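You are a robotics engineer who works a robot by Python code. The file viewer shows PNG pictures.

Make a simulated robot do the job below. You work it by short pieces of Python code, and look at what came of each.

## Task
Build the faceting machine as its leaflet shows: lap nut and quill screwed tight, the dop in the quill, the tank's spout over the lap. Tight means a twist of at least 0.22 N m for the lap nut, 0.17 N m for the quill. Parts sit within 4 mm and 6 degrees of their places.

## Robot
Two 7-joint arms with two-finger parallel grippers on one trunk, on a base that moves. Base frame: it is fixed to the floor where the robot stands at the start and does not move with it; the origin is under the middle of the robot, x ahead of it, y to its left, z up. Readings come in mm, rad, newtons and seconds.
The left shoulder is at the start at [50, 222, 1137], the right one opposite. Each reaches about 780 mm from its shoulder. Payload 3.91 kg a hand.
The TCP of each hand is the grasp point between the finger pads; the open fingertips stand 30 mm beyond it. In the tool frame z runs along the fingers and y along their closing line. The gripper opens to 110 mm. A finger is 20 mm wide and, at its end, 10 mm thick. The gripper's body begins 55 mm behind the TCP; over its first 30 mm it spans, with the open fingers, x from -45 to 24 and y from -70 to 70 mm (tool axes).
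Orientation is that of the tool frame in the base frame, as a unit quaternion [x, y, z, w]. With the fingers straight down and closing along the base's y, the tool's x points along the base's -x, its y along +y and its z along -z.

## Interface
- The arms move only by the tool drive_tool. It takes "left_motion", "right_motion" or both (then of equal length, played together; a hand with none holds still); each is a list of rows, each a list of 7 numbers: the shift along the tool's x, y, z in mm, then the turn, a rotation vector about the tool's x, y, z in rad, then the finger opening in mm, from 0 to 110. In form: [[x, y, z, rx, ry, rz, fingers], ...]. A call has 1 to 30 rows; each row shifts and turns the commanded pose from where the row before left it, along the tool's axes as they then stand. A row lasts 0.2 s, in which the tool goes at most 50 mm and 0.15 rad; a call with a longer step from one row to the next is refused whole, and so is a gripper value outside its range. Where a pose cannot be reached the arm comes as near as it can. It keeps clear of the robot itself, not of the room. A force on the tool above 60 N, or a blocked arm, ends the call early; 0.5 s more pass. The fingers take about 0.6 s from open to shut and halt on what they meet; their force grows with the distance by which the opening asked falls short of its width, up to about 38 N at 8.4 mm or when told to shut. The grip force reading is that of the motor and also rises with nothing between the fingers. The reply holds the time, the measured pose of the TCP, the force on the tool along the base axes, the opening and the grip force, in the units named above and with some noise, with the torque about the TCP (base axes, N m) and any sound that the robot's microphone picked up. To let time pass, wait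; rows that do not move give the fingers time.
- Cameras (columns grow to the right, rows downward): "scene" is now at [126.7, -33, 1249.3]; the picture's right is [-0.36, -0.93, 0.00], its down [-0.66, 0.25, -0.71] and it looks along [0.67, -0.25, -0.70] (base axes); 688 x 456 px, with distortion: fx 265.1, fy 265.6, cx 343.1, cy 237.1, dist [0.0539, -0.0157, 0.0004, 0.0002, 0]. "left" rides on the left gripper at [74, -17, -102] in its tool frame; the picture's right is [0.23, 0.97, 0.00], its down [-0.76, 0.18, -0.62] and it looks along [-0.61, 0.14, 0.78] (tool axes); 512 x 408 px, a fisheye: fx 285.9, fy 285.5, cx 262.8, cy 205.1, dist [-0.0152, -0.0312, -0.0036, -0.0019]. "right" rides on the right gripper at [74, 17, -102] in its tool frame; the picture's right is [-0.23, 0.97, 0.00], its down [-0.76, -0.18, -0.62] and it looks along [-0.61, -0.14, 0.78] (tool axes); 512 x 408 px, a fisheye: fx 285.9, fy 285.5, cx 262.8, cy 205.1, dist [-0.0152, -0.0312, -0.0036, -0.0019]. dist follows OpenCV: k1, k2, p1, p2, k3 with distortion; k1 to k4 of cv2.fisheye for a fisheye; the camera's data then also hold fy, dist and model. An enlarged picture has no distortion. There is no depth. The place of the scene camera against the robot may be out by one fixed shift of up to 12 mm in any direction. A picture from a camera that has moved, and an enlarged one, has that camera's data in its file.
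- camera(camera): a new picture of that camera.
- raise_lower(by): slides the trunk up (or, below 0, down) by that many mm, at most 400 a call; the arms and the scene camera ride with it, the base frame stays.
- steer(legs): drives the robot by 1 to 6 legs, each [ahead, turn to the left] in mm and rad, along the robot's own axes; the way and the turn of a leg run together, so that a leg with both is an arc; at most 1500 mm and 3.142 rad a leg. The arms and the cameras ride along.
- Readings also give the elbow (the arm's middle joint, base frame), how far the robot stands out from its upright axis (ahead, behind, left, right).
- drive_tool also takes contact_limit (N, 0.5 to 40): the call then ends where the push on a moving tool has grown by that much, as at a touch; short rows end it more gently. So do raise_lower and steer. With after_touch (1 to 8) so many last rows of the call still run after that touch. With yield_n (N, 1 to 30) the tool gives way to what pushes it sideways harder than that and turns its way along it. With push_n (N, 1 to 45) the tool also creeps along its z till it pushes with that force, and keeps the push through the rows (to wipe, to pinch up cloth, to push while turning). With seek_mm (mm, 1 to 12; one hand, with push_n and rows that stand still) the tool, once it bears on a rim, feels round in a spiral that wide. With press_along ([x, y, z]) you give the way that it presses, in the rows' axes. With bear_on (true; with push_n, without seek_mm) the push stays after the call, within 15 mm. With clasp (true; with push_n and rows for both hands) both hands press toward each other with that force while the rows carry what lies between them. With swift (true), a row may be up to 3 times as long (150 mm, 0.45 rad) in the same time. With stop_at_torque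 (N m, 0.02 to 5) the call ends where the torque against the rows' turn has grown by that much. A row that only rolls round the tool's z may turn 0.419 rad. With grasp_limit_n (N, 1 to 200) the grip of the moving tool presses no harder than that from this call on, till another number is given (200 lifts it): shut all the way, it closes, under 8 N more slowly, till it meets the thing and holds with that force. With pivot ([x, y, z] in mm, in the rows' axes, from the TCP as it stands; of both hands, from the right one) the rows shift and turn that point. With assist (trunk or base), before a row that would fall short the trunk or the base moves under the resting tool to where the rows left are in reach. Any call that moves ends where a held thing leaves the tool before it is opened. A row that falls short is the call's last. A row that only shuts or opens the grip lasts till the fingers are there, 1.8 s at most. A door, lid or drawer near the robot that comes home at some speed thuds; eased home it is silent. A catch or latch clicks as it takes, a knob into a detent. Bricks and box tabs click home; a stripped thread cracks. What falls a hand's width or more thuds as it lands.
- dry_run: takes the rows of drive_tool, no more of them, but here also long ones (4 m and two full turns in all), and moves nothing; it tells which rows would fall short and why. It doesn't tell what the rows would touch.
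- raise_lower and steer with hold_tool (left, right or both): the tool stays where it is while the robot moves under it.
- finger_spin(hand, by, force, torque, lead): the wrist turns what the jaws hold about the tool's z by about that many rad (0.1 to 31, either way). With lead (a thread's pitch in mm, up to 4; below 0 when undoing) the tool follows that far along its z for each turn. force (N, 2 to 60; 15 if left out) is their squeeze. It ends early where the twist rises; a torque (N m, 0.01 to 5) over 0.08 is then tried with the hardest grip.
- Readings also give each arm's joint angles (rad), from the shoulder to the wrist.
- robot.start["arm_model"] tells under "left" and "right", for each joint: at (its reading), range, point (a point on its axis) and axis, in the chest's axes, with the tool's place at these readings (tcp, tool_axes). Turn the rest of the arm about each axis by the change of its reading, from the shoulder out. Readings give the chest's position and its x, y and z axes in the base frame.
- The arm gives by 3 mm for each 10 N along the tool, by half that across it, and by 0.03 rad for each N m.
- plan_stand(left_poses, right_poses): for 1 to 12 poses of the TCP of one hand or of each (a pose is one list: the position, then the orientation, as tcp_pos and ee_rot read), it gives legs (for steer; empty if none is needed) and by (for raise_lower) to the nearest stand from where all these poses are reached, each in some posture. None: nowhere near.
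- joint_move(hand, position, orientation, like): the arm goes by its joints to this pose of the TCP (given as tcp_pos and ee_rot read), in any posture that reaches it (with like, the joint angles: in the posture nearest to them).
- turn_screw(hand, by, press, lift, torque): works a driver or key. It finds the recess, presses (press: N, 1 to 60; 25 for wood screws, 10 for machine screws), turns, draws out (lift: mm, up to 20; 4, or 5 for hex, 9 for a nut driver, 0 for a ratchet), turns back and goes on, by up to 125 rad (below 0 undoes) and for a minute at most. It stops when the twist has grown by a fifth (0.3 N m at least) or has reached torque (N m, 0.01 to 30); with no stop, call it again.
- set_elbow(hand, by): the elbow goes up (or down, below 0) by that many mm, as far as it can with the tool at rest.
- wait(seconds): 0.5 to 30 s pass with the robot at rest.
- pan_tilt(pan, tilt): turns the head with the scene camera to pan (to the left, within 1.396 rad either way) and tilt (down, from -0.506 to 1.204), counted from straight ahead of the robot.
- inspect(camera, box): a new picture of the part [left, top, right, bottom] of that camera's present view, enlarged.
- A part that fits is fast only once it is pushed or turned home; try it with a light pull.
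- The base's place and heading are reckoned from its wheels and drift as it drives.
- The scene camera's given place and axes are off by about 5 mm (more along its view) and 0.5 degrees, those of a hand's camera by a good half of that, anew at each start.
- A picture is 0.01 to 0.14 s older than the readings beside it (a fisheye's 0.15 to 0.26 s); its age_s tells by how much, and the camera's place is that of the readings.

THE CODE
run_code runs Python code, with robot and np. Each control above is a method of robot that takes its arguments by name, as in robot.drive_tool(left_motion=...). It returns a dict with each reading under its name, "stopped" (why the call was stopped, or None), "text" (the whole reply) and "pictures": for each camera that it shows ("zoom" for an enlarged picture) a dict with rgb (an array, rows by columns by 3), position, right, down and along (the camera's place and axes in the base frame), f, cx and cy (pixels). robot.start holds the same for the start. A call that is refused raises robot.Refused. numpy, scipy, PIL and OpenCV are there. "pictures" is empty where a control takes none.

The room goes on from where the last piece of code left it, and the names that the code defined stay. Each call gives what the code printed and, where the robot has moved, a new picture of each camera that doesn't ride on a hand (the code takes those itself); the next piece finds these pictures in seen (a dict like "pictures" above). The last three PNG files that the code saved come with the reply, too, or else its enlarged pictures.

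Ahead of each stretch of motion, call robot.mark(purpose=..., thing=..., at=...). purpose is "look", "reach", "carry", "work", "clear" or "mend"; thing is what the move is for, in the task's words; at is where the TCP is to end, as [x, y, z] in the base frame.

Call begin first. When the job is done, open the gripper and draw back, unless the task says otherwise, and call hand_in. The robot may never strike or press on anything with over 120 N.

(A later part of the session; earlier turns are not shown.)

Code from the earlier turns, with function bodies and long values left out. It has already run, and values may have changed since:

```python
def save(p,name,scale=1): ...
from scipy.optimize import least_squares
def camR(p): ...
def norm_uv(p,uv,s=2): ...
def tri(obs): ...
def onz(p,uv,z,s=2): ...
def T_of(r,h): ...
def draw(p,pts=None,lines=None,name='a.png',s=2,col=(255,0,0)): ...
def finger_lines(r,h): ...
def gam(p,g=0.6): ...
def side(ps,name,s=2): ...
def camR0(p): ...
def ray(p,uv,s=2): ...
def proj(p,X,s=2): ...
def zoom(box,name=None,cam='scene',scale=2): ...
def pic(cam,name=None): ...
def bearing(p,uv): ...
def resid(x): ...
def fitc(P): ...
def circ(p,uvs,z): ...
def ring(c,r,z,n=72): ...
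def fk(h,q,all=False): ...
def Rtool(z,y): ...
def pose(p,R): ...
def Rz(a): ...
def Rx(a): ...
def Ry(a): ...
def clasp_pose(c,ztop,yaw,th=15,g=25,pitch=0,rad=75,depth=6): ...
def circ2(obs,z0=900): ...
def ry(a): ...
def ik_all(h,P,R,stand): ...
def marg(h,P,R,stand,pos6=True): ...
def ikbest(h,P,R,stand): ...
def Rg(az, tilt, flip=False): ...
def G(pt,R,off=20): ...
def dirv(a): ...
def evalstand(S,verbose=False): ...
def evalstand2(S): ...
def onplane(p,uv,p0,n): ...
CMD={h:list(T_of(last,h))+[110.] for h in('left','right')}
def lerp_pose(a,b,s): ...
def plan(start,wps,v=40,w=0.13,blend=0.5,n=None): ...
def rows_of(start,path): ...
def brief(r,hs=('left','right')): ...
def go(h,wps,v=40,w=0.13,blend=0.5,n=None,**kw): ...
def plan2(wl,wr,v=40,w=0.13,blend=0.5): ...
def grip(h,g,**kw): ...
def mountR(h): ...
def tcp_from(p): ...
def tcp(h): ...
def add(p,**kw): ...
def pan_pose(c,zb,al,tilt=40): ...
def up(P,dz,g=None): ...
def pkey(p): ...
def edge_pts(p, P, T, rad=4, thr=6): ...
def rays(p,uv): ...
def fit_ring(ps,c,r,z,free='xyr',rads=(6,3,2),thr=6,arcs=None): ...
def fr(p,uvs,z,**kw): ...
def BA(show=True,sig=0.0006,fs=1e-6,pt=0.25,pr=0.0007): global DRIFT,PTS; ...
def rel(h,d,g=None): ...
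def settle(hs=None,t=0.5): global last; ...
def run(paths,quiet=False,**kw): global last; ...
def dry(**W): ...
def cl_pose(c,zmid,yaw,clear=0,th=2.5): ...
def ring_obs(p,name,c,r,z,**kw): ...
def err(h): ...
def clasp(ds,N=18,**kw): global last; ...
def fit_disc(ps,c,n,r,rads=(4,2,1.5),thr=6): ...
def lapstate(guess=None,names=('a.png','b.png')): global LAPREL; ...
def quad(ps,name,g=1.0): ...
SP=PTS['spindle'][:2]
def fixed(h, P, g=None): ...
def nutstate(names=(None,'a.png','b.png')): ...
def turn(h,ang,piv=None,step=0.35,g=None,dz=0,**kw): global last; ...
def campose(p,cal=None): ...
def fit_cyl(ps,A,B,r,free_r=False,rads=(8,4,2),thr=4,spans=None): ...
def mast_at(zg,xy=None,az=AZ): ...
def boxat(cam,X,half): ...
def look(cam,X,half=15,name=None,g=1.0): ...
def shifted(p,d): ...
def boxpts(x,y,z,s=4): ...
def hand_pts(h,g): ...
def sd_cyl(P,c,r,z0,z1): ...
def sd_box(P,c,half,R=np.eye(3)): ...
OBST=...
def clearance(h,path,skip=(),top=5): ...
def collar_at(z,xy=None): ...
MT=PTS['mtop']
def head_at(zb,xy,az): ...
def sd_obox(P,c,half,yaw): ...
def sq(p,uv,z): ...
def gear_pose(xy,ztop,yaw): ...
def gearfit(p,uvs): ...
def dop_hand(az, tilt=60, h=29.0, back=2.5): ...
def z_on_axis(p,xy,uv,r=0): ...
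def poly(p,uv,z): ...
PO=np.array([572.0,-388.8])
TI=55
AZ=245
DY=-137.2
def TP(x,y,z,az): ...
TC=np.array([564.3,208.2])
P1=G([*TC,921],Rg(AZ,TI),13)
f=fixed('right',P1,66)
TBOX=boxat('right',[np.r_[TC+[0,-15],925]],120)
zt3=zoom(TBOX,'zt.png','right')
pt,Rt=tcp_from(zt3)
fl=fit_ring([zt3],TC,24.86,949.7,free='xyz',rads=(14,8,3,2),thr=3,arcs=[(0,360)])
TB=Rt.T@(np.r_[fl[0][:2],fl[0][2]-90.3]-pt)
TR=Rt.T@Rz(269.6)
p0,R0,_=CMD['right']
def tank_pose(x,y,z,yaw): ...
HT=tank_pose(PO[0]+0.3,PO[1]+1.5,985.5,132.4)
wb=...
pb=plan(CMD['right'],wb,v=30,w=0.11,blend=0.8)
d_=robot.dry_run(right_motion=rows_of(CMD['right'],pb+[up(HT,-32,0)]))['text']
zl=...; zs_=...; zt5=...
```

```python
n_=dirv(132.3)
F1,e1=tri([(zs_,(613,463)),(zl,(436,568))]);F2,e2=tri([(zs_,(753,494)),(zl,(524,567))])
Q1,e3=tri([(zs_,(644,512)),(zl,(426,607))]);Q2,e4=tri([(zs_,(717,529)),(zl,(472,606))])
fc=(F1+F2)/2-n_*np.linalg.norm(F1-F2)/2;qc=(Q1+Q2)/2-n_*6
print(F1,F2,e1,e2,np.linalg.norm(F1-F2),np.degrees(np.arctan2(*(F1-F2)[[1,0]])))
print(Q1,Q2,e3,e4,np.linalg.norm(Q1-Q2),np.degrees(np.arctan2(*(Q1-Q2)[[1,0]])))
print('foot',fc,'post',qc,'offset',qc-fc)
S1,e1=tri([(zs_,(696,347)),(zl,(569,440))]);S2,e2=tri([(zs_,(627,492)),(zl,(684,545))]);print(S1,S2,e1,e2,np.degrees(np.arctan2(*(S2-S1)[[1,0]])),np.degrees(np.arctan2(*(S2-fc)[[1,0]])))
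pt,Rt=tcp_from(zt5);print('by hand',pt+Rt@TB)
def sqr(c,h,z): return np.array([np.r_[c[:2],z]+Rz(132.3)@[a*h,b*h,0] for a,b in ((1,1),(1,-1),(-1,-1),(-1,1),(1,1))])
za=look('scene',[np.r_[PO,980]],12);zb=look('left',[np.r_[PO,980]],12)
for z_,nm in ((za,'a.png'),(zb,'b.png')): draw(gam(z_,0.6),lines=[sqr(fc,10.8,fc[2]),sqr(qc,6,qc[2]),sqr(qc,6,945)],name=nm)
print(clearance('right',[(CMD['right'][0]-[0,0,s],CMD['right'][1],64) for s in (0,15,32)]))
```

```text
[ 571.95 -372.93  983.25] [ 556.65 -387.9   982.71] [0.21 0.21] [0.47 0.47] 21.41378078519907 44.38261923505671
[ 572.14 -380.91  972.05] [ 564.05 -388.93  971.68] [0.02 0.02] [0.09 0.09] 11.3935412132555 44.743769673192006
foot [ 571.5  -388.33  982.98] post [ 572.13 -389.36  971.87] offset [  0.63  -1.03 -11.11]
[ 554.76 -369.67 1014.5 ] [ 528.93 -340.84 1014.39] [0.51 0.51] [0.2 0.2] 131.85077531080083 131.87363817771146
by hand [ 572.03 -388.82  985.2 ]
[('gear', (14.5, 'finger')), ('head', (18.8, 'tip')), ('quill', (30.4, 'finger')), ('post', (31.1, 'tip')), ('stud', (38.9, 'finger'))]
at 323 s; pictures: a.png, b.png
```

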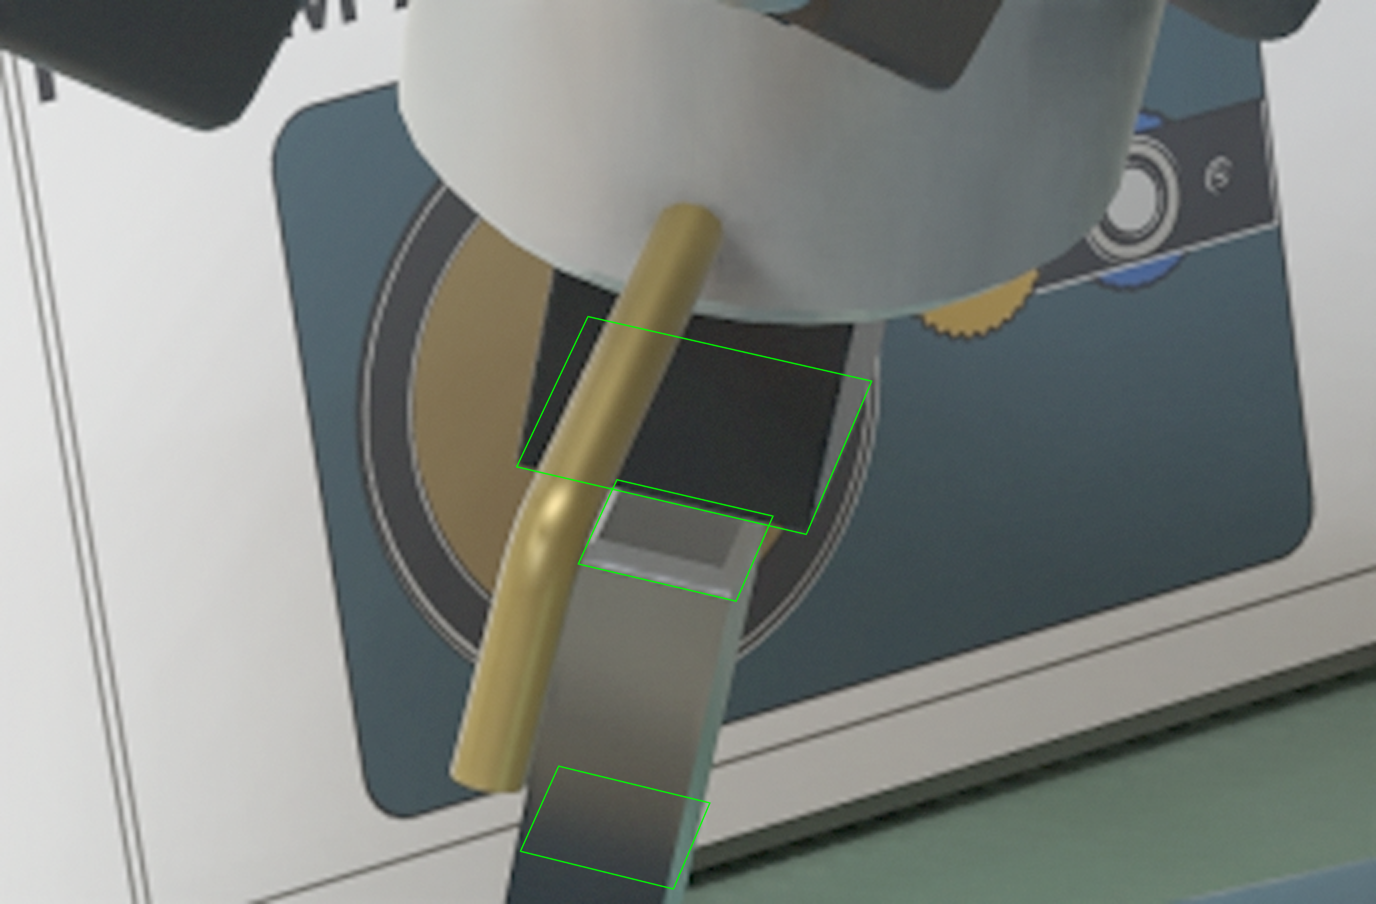

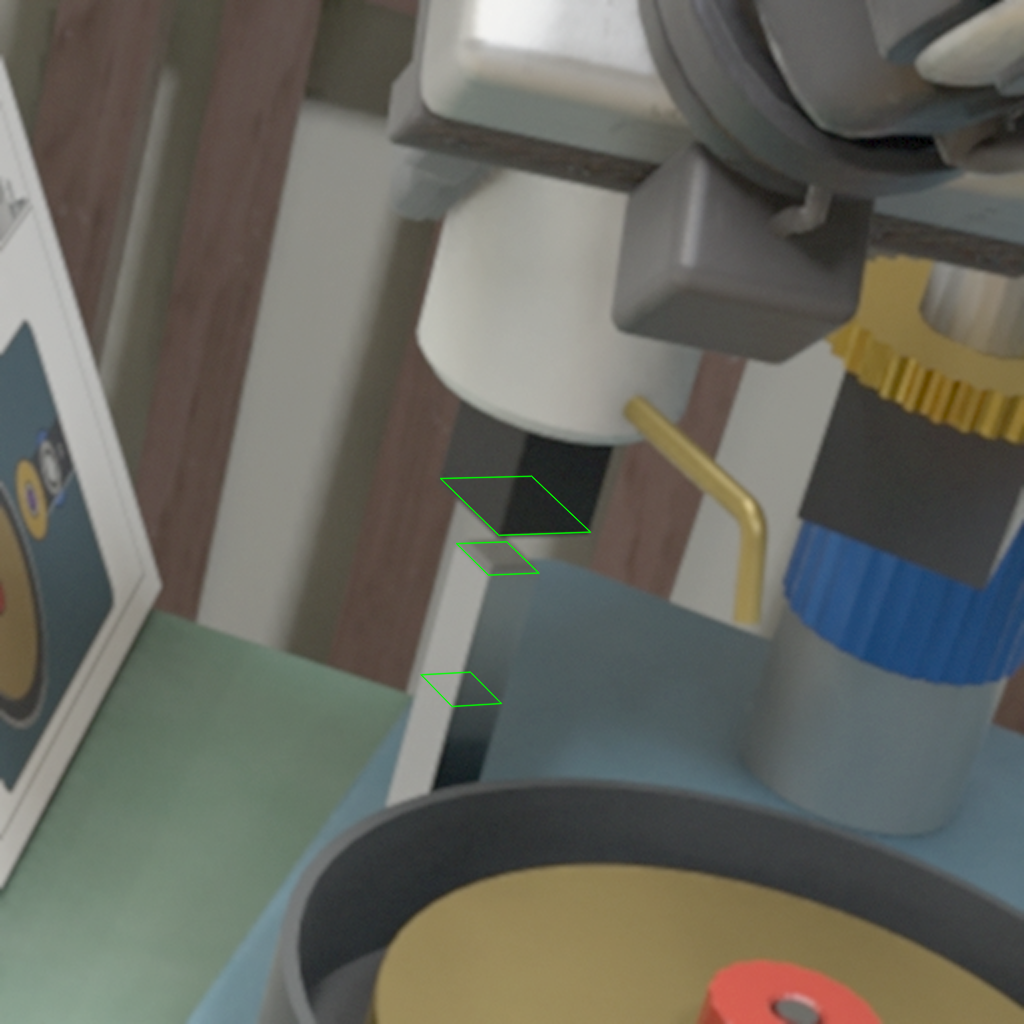

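```python
p0,R0,_=CMD['right'];ZT0=p0[2]
dzs=np.cumsum([2,3,3,2,2,2.5,3,3.5,3.5,3,2.5,2,2,2,2,1.5]);fr_=[0.6]+[1]*15
print(dzs)
r=run({'right':[(p0+np.array([0.3*f,-0.6*f,-d]),R0,0) for d,f in zip(dzs,fr_)]},contact_limit=9)
settle(['right'])
zt5=zoom(TBOX,'zt.png','right');pt,Rt=tcp_from(zt5);print('foot by hand',pt+Rt@TB,'went',ZT0-CMD['right'][0][2])
zs_=look('scene',[np.r_[PO+[-10,10],975]],30,'zs.png',0.7)
zl=look('left',[np.r_[PO+[-10,10],975]],24,'zl.png',0.7)
```

```text
[ 2.   5.   8.  10.  12.  14.5 17.5 21.  24.5 27.5 30.  32.  34.  36.  38.  39.5]
right tcp [ 569.4 -379.6 1021.1] err [ 0.26 -2.79  2.24] rot err [-0.3  -0.69 -0.42] F [0.6, -0.4, 2.8] M [-0.04, 0.0, 0.02] gap 50.8 29.1 q [1.559, 0.658, -1.868, 1.478, -2.41, 1.747, 2.087] elb [308.7, -404.5, 1213.0]
t 327.0 right joints allow a turn about the tool's z of: [1.222, -5.236] | chest position: [32.8, -0.4, 1221.1] | stops so far: 1 | stopped in row 16 (right hand): the force on the tool changed by as much as was asked; the commanded pose now lies on the row's line, as far along as the tool got
right at [ 569.76 -378.03 1020.08] err [ 0.63 -1.22  1.22] [-0.42 -0.32 -0.38] F [0.33, -0.53, 2.72] M [-0.02, -0.03, 0.0] gap 50.8
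foot by hand [ 573.53 -389.64  952.39] went 34.42998132996354
at 327 s; pictures: scene, zt.png, zs.png, zl.png
```

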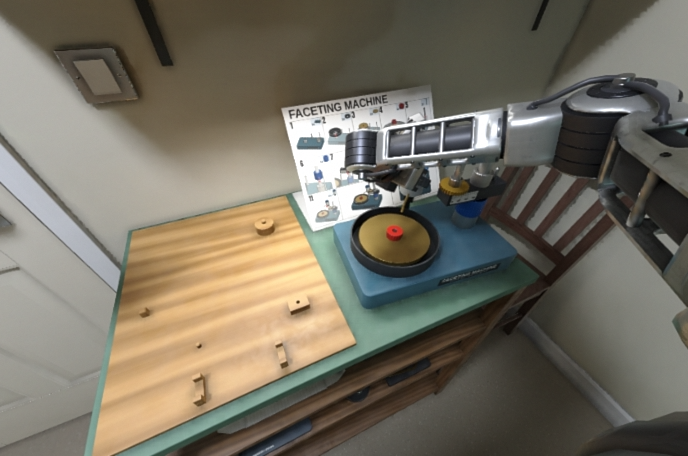

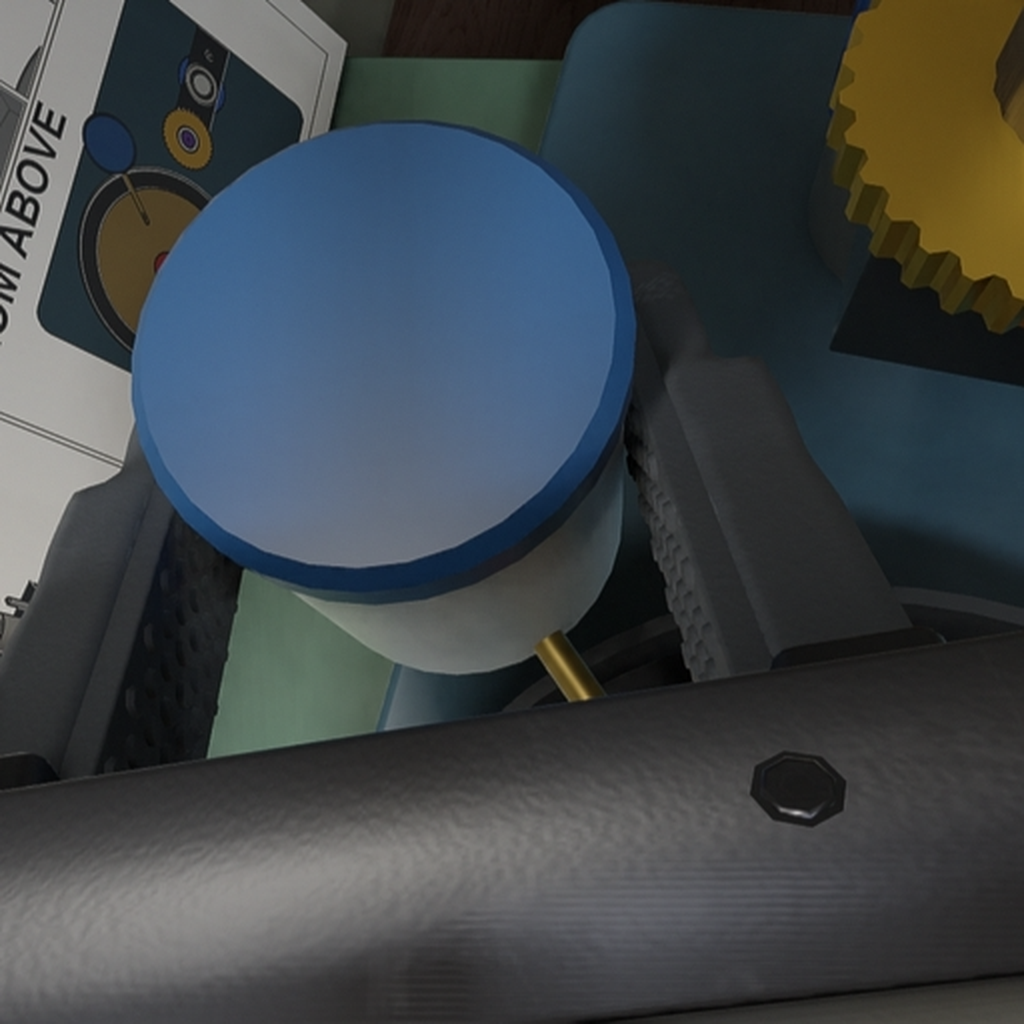

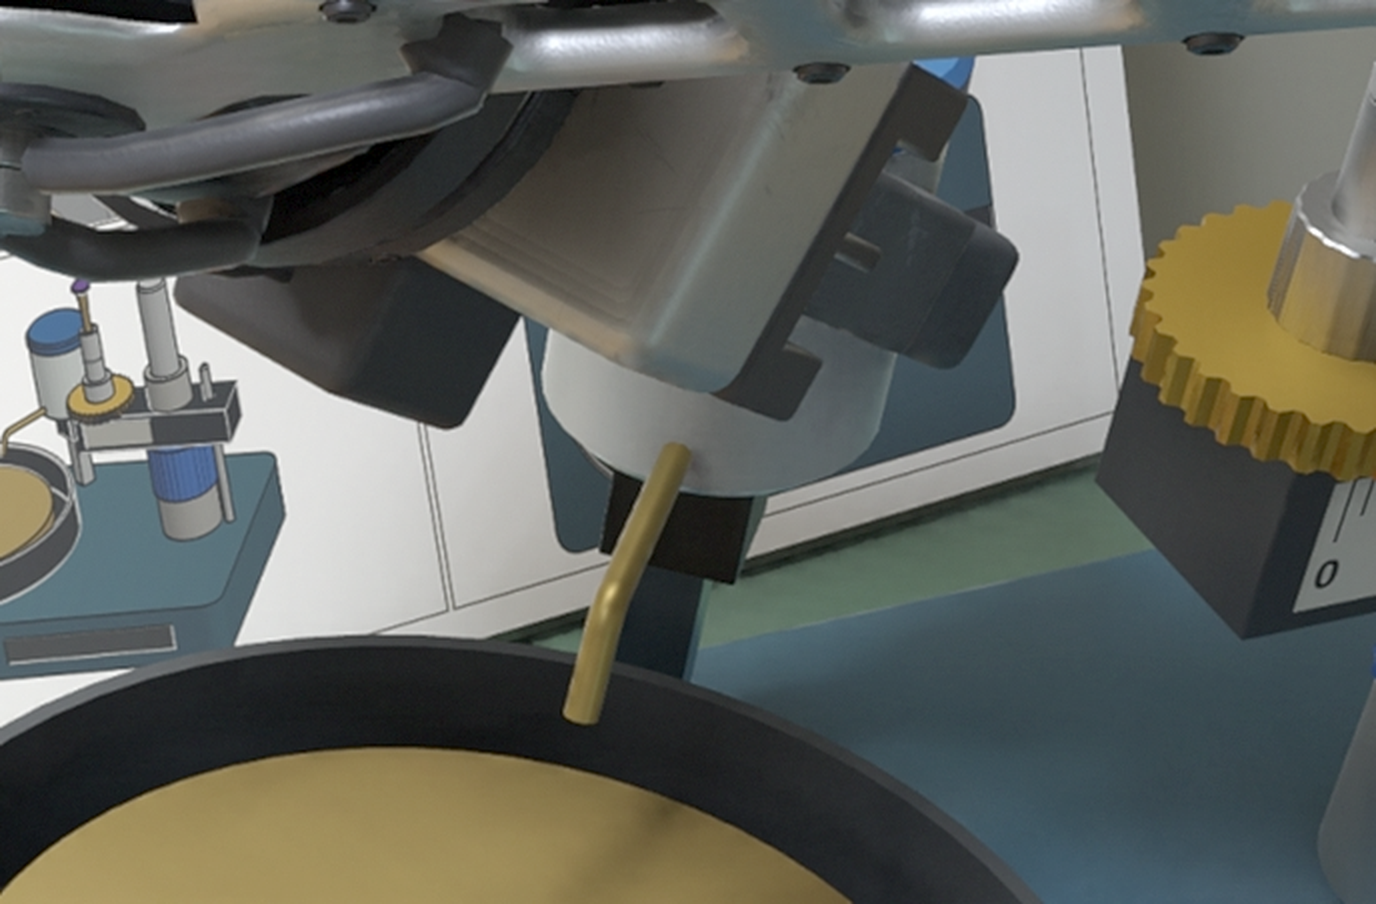

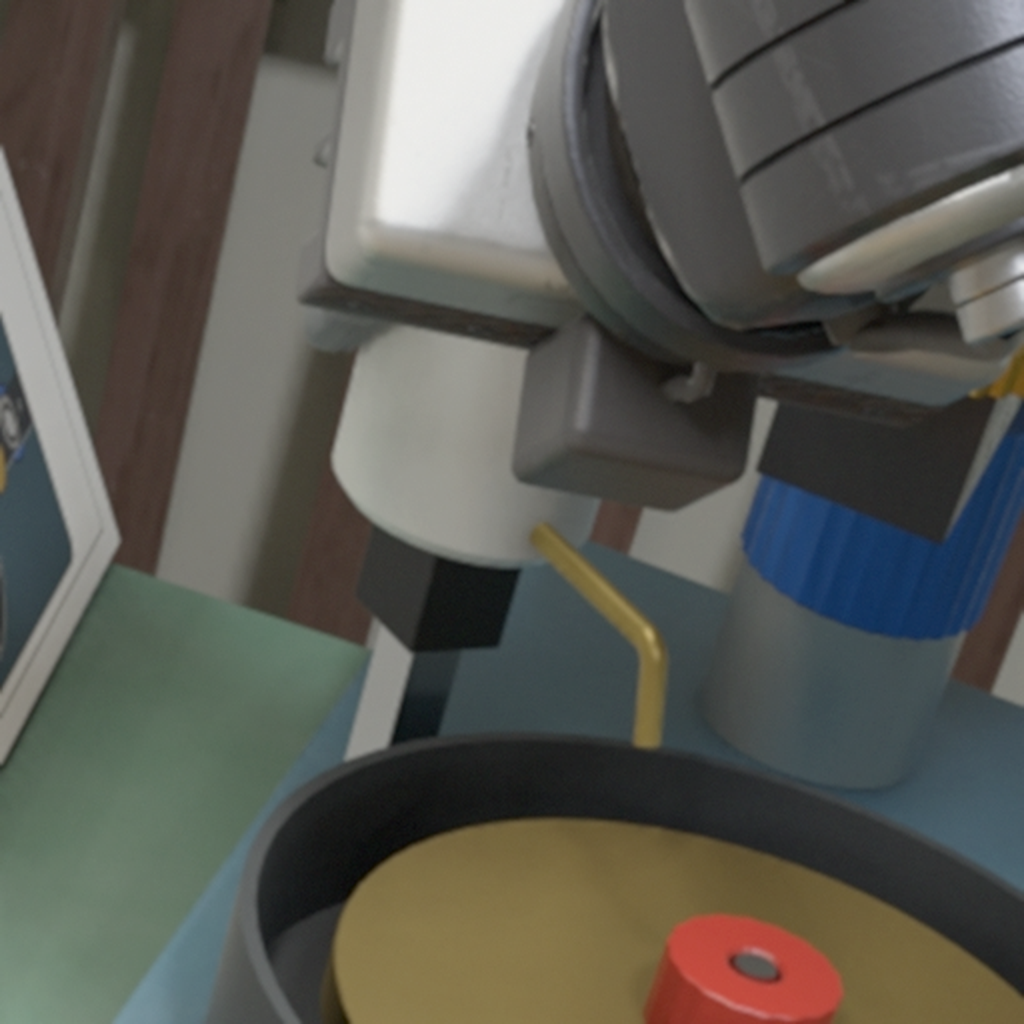

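```python
p0,R0,_=CMD['right']
w1=(p0-70*R0[:,2],R0,72);w2=(np.array([510,-215,1160.]),Rg(125,42),76)
path=plan([p0+[0,0,1],R0,66],[w1,w2],v=26,blend=0.6)
OBST['tank']=lambda P:sd_cyl(P,PO,27,952,1044)
OBST.pop('spout',None)
print(len(path),clearance('right',path));d_=dry(right=[w1,w2]);print(d_)
if 'every row' in d_:
    robot.mark(purpose='clear',thing='tank',at=[float(v) for v in w2[0]])
    run({'right':[(p0+[0,0,1],R0,66)]},quiet=True)
    run({'right':path})
    settle(['right'],t=1.0)
    zF=look('scene',[np.array([500,-395,990.])],95,'zs.png',0.85)
    pr=pic('right','r.png')
    zl=look('left',[np.array([510,-400,1000.])],48,'zl.png',0.8)
```

```text
11 [('tank', (5.4, 'tip')), ('gear', (14.9, 'tip')), ('head', (17.5, 'tip')), ('quill', (31.8, 'tip')), ('post', (33.9, 'tip'))]
every row is in reach
right tcp [ 509.3 -217.  1161.4] err [-0.7 -2.   1.4] rot err [-0.31 -0.19 -0.34] F [-0.5, 0.3, 0.2] M [-0.03, 0.01, 0.0] gap 76.4 0.1 q [2.086, 0.494, -1.936, 1.817, -1.78, 1.768, 2.112] elb [304.1, -363.7, 1348.9]
t 330.7 right joints allow a turn about the tool's z of: [0.873, -5.061] | chest position: [33.2, -0.8, 1222.5] | stops so far: 1
right at [ 509.07 -216.29 1160.47] err [-0.93 -1.29  0.47] [-0.23 -0.22  0.11] F [0.01, 0.18, 0.21] M [0.01, 0.02, -0.02] gap 76.4
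at 332 s; pictures: scene, zs.png, r.png, zl.png
```

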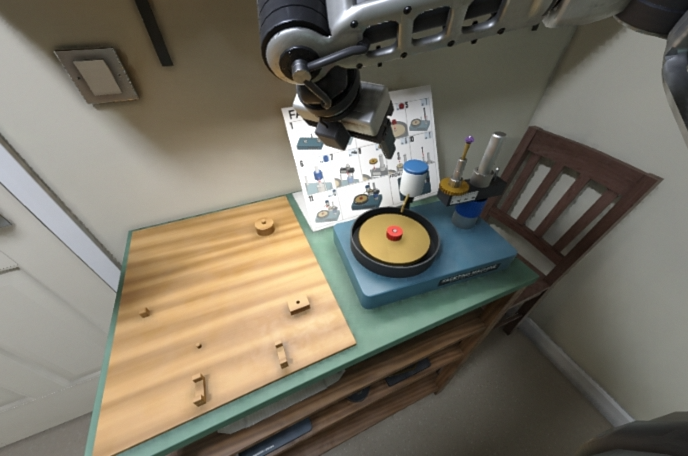

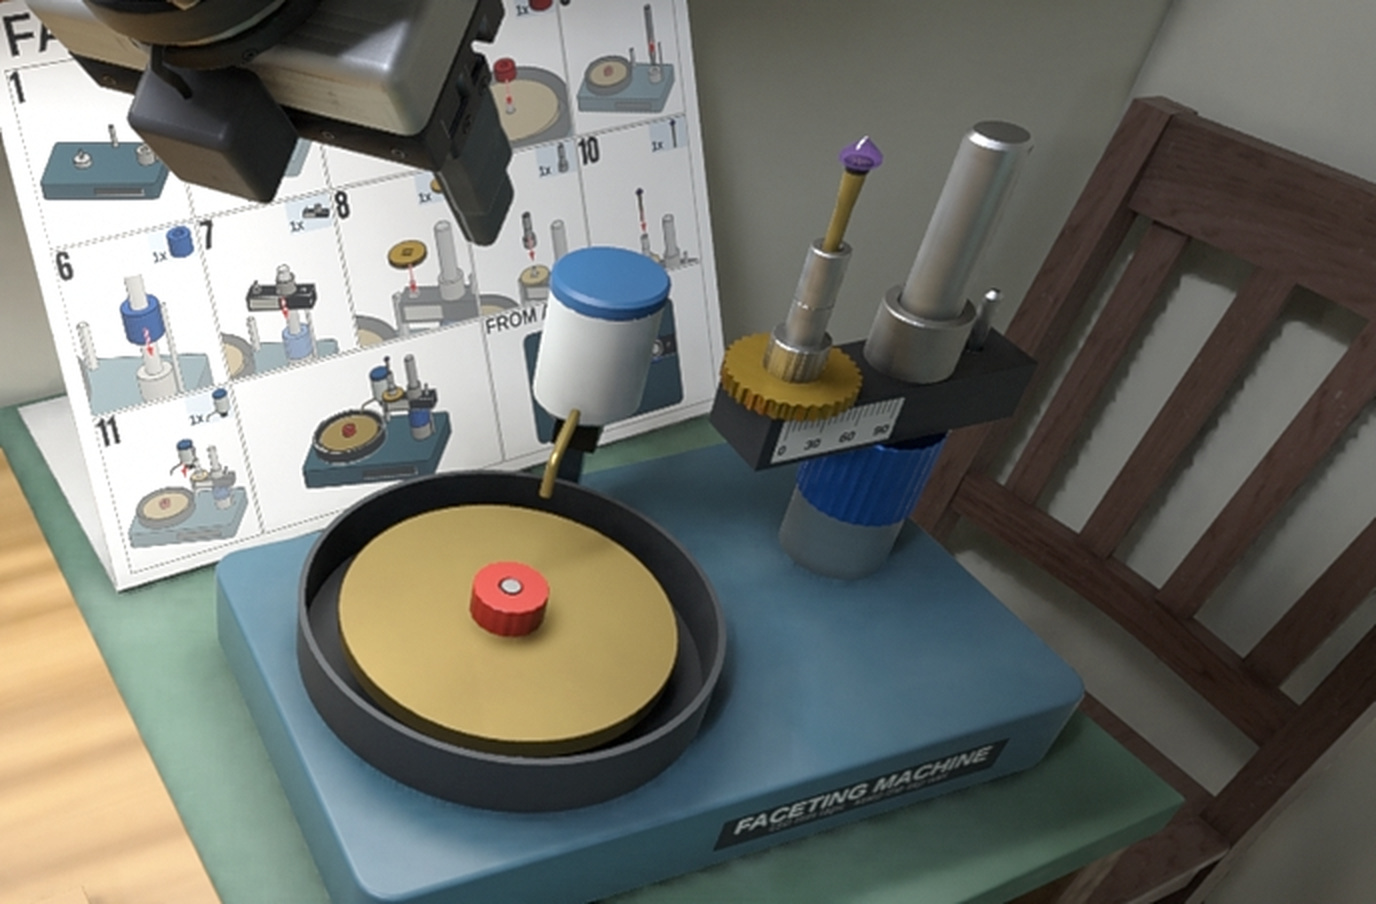

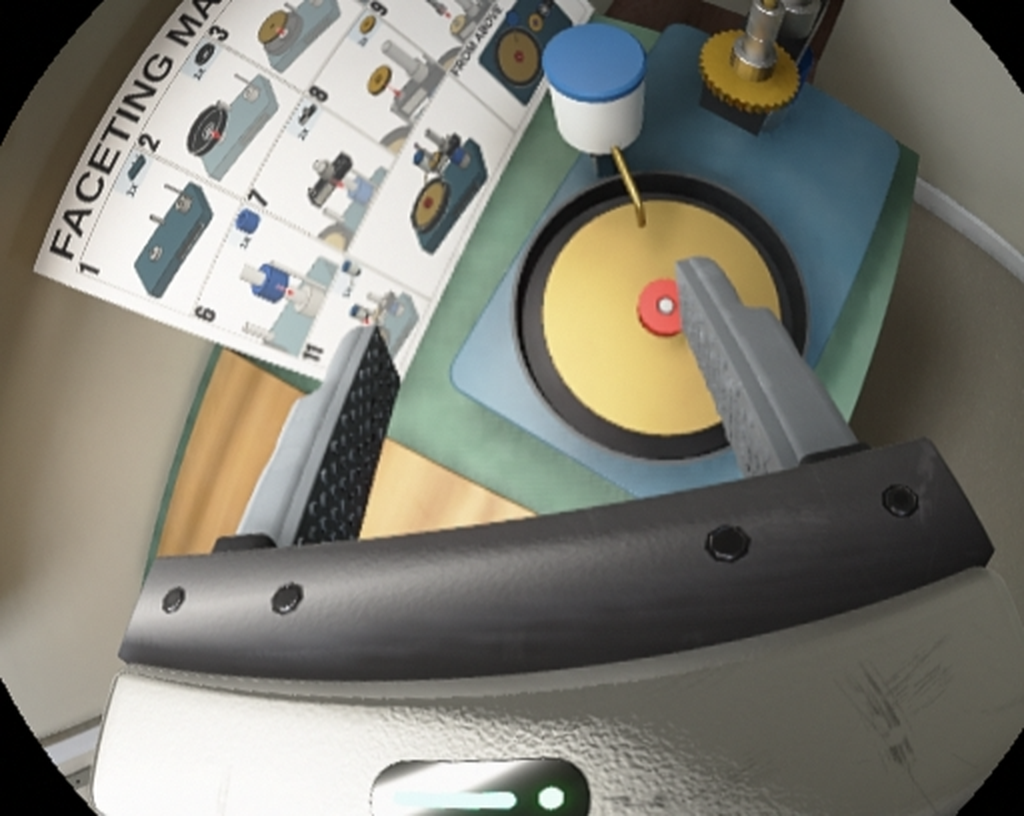

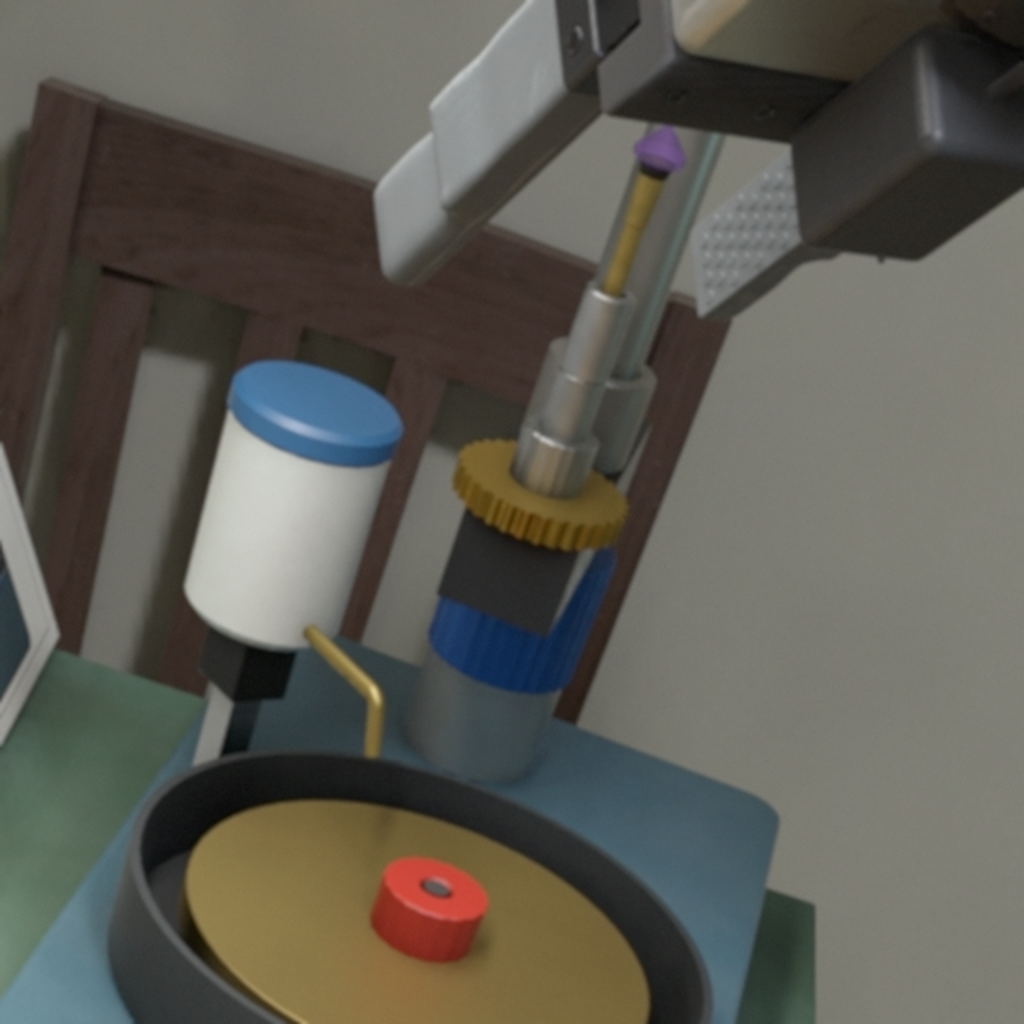

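```python
za=look('scene',[np.array([520,-420,1040.])],60);zb=look('right',[np.array([540,-390,1000.])],70)
for nm,ps,A_,B_,r_ in (('tank',[za,zb,zl],[*PO,985],[*PO,1030],25.9),('dop',[za,zl],[497,-435,1086],[497,-435,1100],3.15),('quill',[za,zl],[497,-435,1044],[497,-435,1078],8)):
    A,B,r2,e,n=fit_cyl(ps,A_,B_,r_,rads=(6,3,2));print(nm,A,B,e,n,'lean',np.degrees((B-A)[:2]/(B-A)[2]))
gem,e=tri([(zF,(866,137)),(zl,(666,123))]);qt,e2=tri([(zF,(831,247)),(zl,(613,291))]);tip,e3=tri([(zF,(546,494)),(zl,(372,756))]);lid,e4=tri([(zF,(611,276)),(zl,(316,399))])
print('gem',gem,e,'quill top',qt,e2,'spout tip',tip,e3,'r from spindle',np.linalg.norm(tip[:2]-np.array(SP[:2])),'lid',lid,e4, 'spout az',np.degrees(np.arctan2(*(tip[:2]-PO)[::-1])))
hr=np.array(MT[:2])-54*dirv(84.2)[:2]
P3=[('rodtop',[485,-528.9,1046],(907,299)),('rodbot',[485,-528.9,906],(946,534)),('spindle',[492.5,-301.3,949],(540,507)),('postbase',[563.7,-389,906],(722,482)),('socketbot',[488.2,-495.9,906],(889,541)),
('mast',MT,(826,176)),('gem',gem,(719,169)),('quill',qt,(733,247)),('lid',lid,(685,242)),('spout',tip,(603,438)),
('hFT',[*(hr+20*dirv(174.2)[:2]),1015.5],(940,366)),('hFB',[*(hr+20*dirv(174.2)[:2]),985.5],(946,414)),('hBT',[*(hr-20*dirv(174.2)[:2]),1015.5],(953,324)),('gear',[496,-435,1023.5],(750,347)),('sleeve',[*MT[:2],1043],(848,305))]
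X=np.array([np.array(p[1],float) for p in P3]);U=np.array([p[2] for p in P3],float);Xn=np.c_[(X-X.mean(0))/100,np.ones(len(X))]
A0=np.linalg.lstsq(Xn,U,rcond=None)[0]
fn=lambda x:((Xn@x[:8].reshape(4,2))/(1+Xn[:,:3]@x[8:])[:,None]-U).ravel()
so=least_squares(fn,np.r_[A0.ravel(),0,0,0],loss='soft_l1')
for p,e in zip(P3,so.fun.reshape(-1,2)/1.8): print(p[0],np.round(e,1),'mm')
save(zb,'a.png',2);look('scene',[np.array([415,-400,885.])],45,'b.png')
```

```text
tank [ 572.48 -388.79  985.  ] [ 572.43 -389.   1030.  ] 0.21 239 lean [-0.05 -0.27]
dop [ 497.19 -433.67 1086.  ] [ 497.34 -433.31 1100.  ] 0.13 163 lean [0.6  1.49]
quill [ 496.68 -433.43 1044.  ] [ 496.88 -433.3  1078.  ] 0.06 162 lean [0.34 0.22]
gem [ 498.71 -433.83 1126.77] [0.07 0.07] quill top [ 496.91 -432.91 1082.13] [0.07 0.07] spout tip [ 523.95 -336.15  965.76] [0.8 0.8] r from spindle 46.91464385349206 lid [ 573.1  -389.62 1040.16] [0.26 0.26] spout az 132.38723635381
rodtop [-2.2 -0.7] mm
rodbot [-0.4 -0.1] mm
spindle [0.1 0.5] mm
postbase [-0.3  0.3] mm
socketbot [ 0.2 -1.4] mm
mast [-0.4 -0.3] mm
gem [0.6 0.3] mm
quill [-1.1 -0.4] mm
lid [0.1 0.3] mm
spout [-0.1 -0.9] mm
hFT [-0.7  1.1] mm
hFB [1.  2.4] mm
hBT [ 1.4 -0.2] mm
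gear [ 0.8 -0.9] mm
sleeve [0.2 0.8] mm
at 332 s; pictures: a.png, b.png
```

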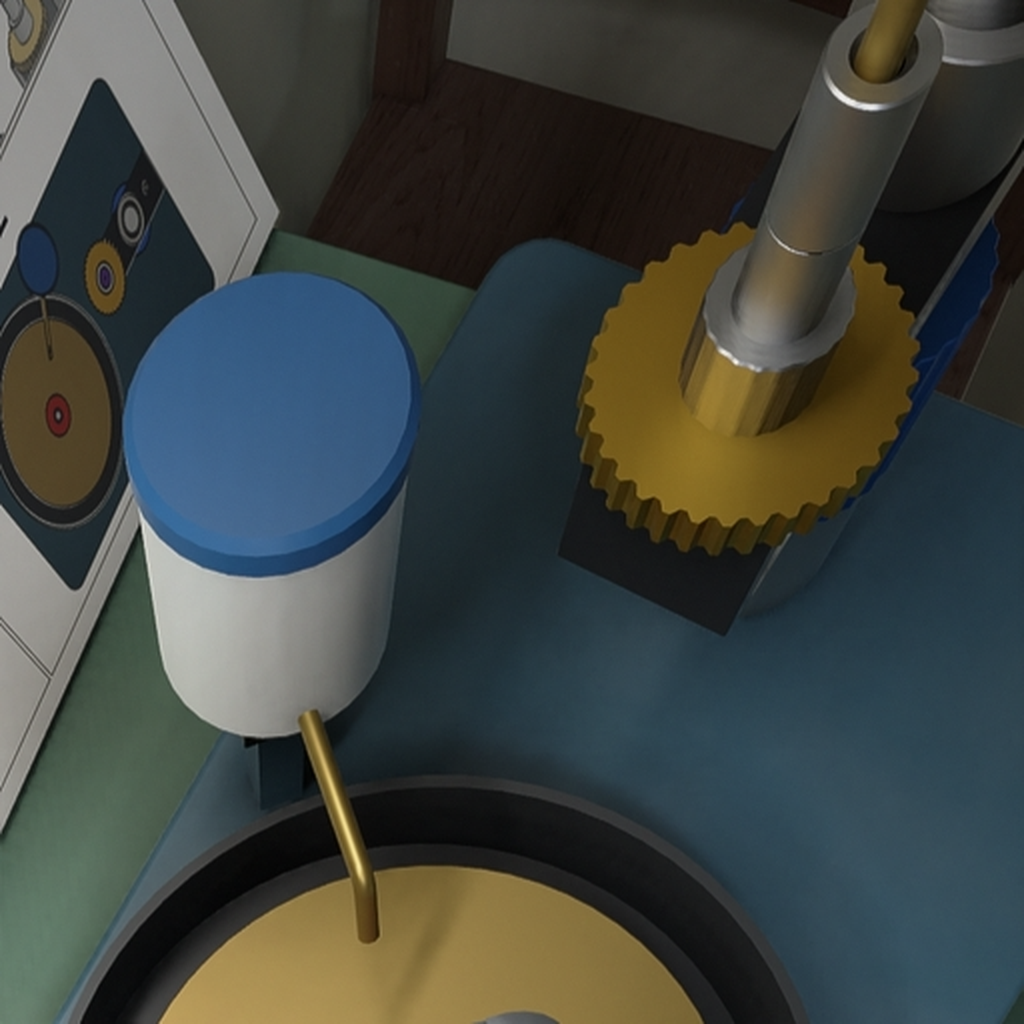

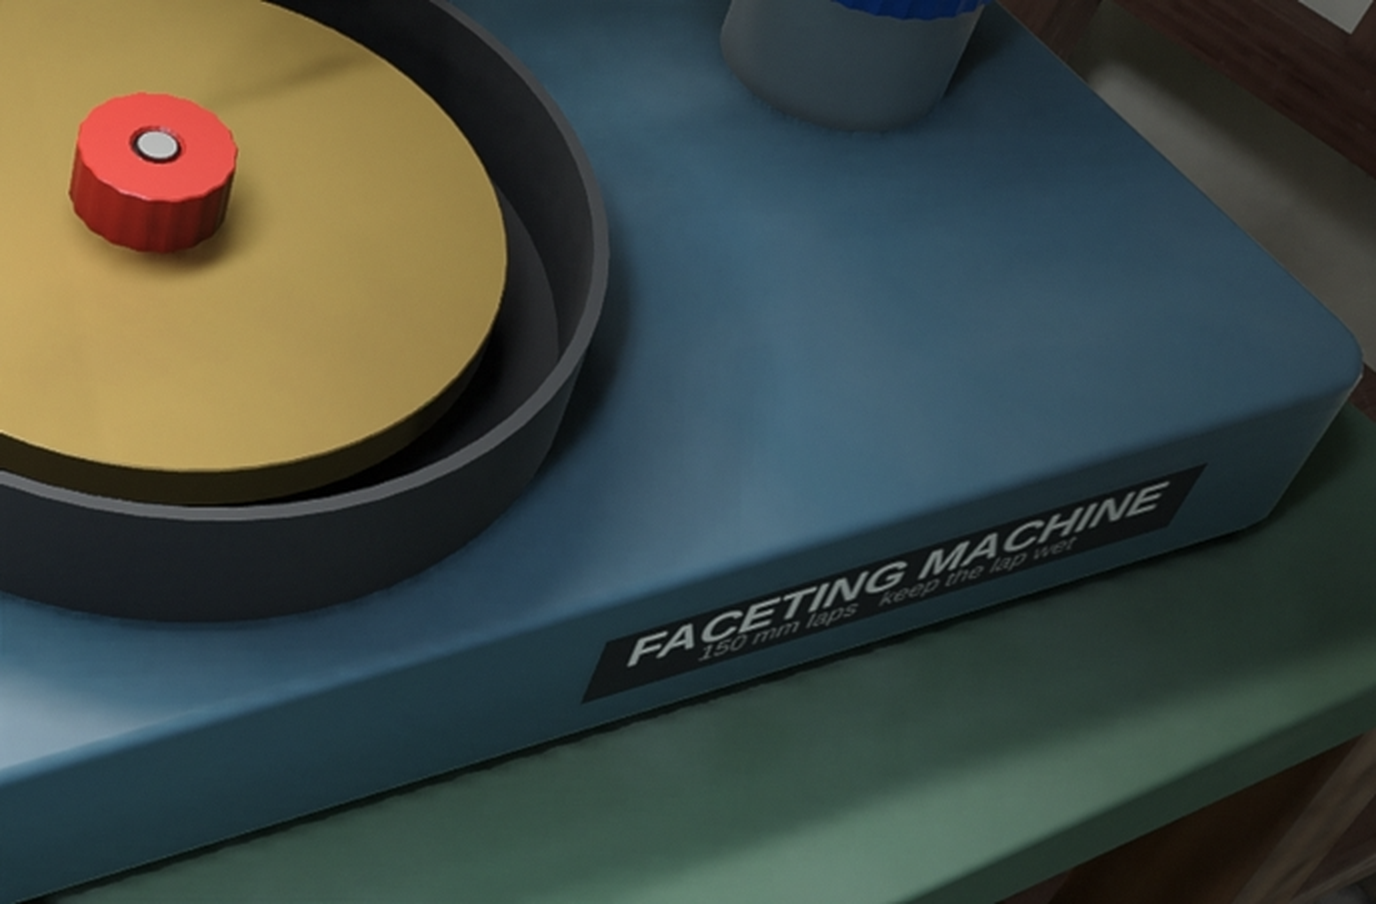

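Request:
hand_in()

```text
Handed in.
```

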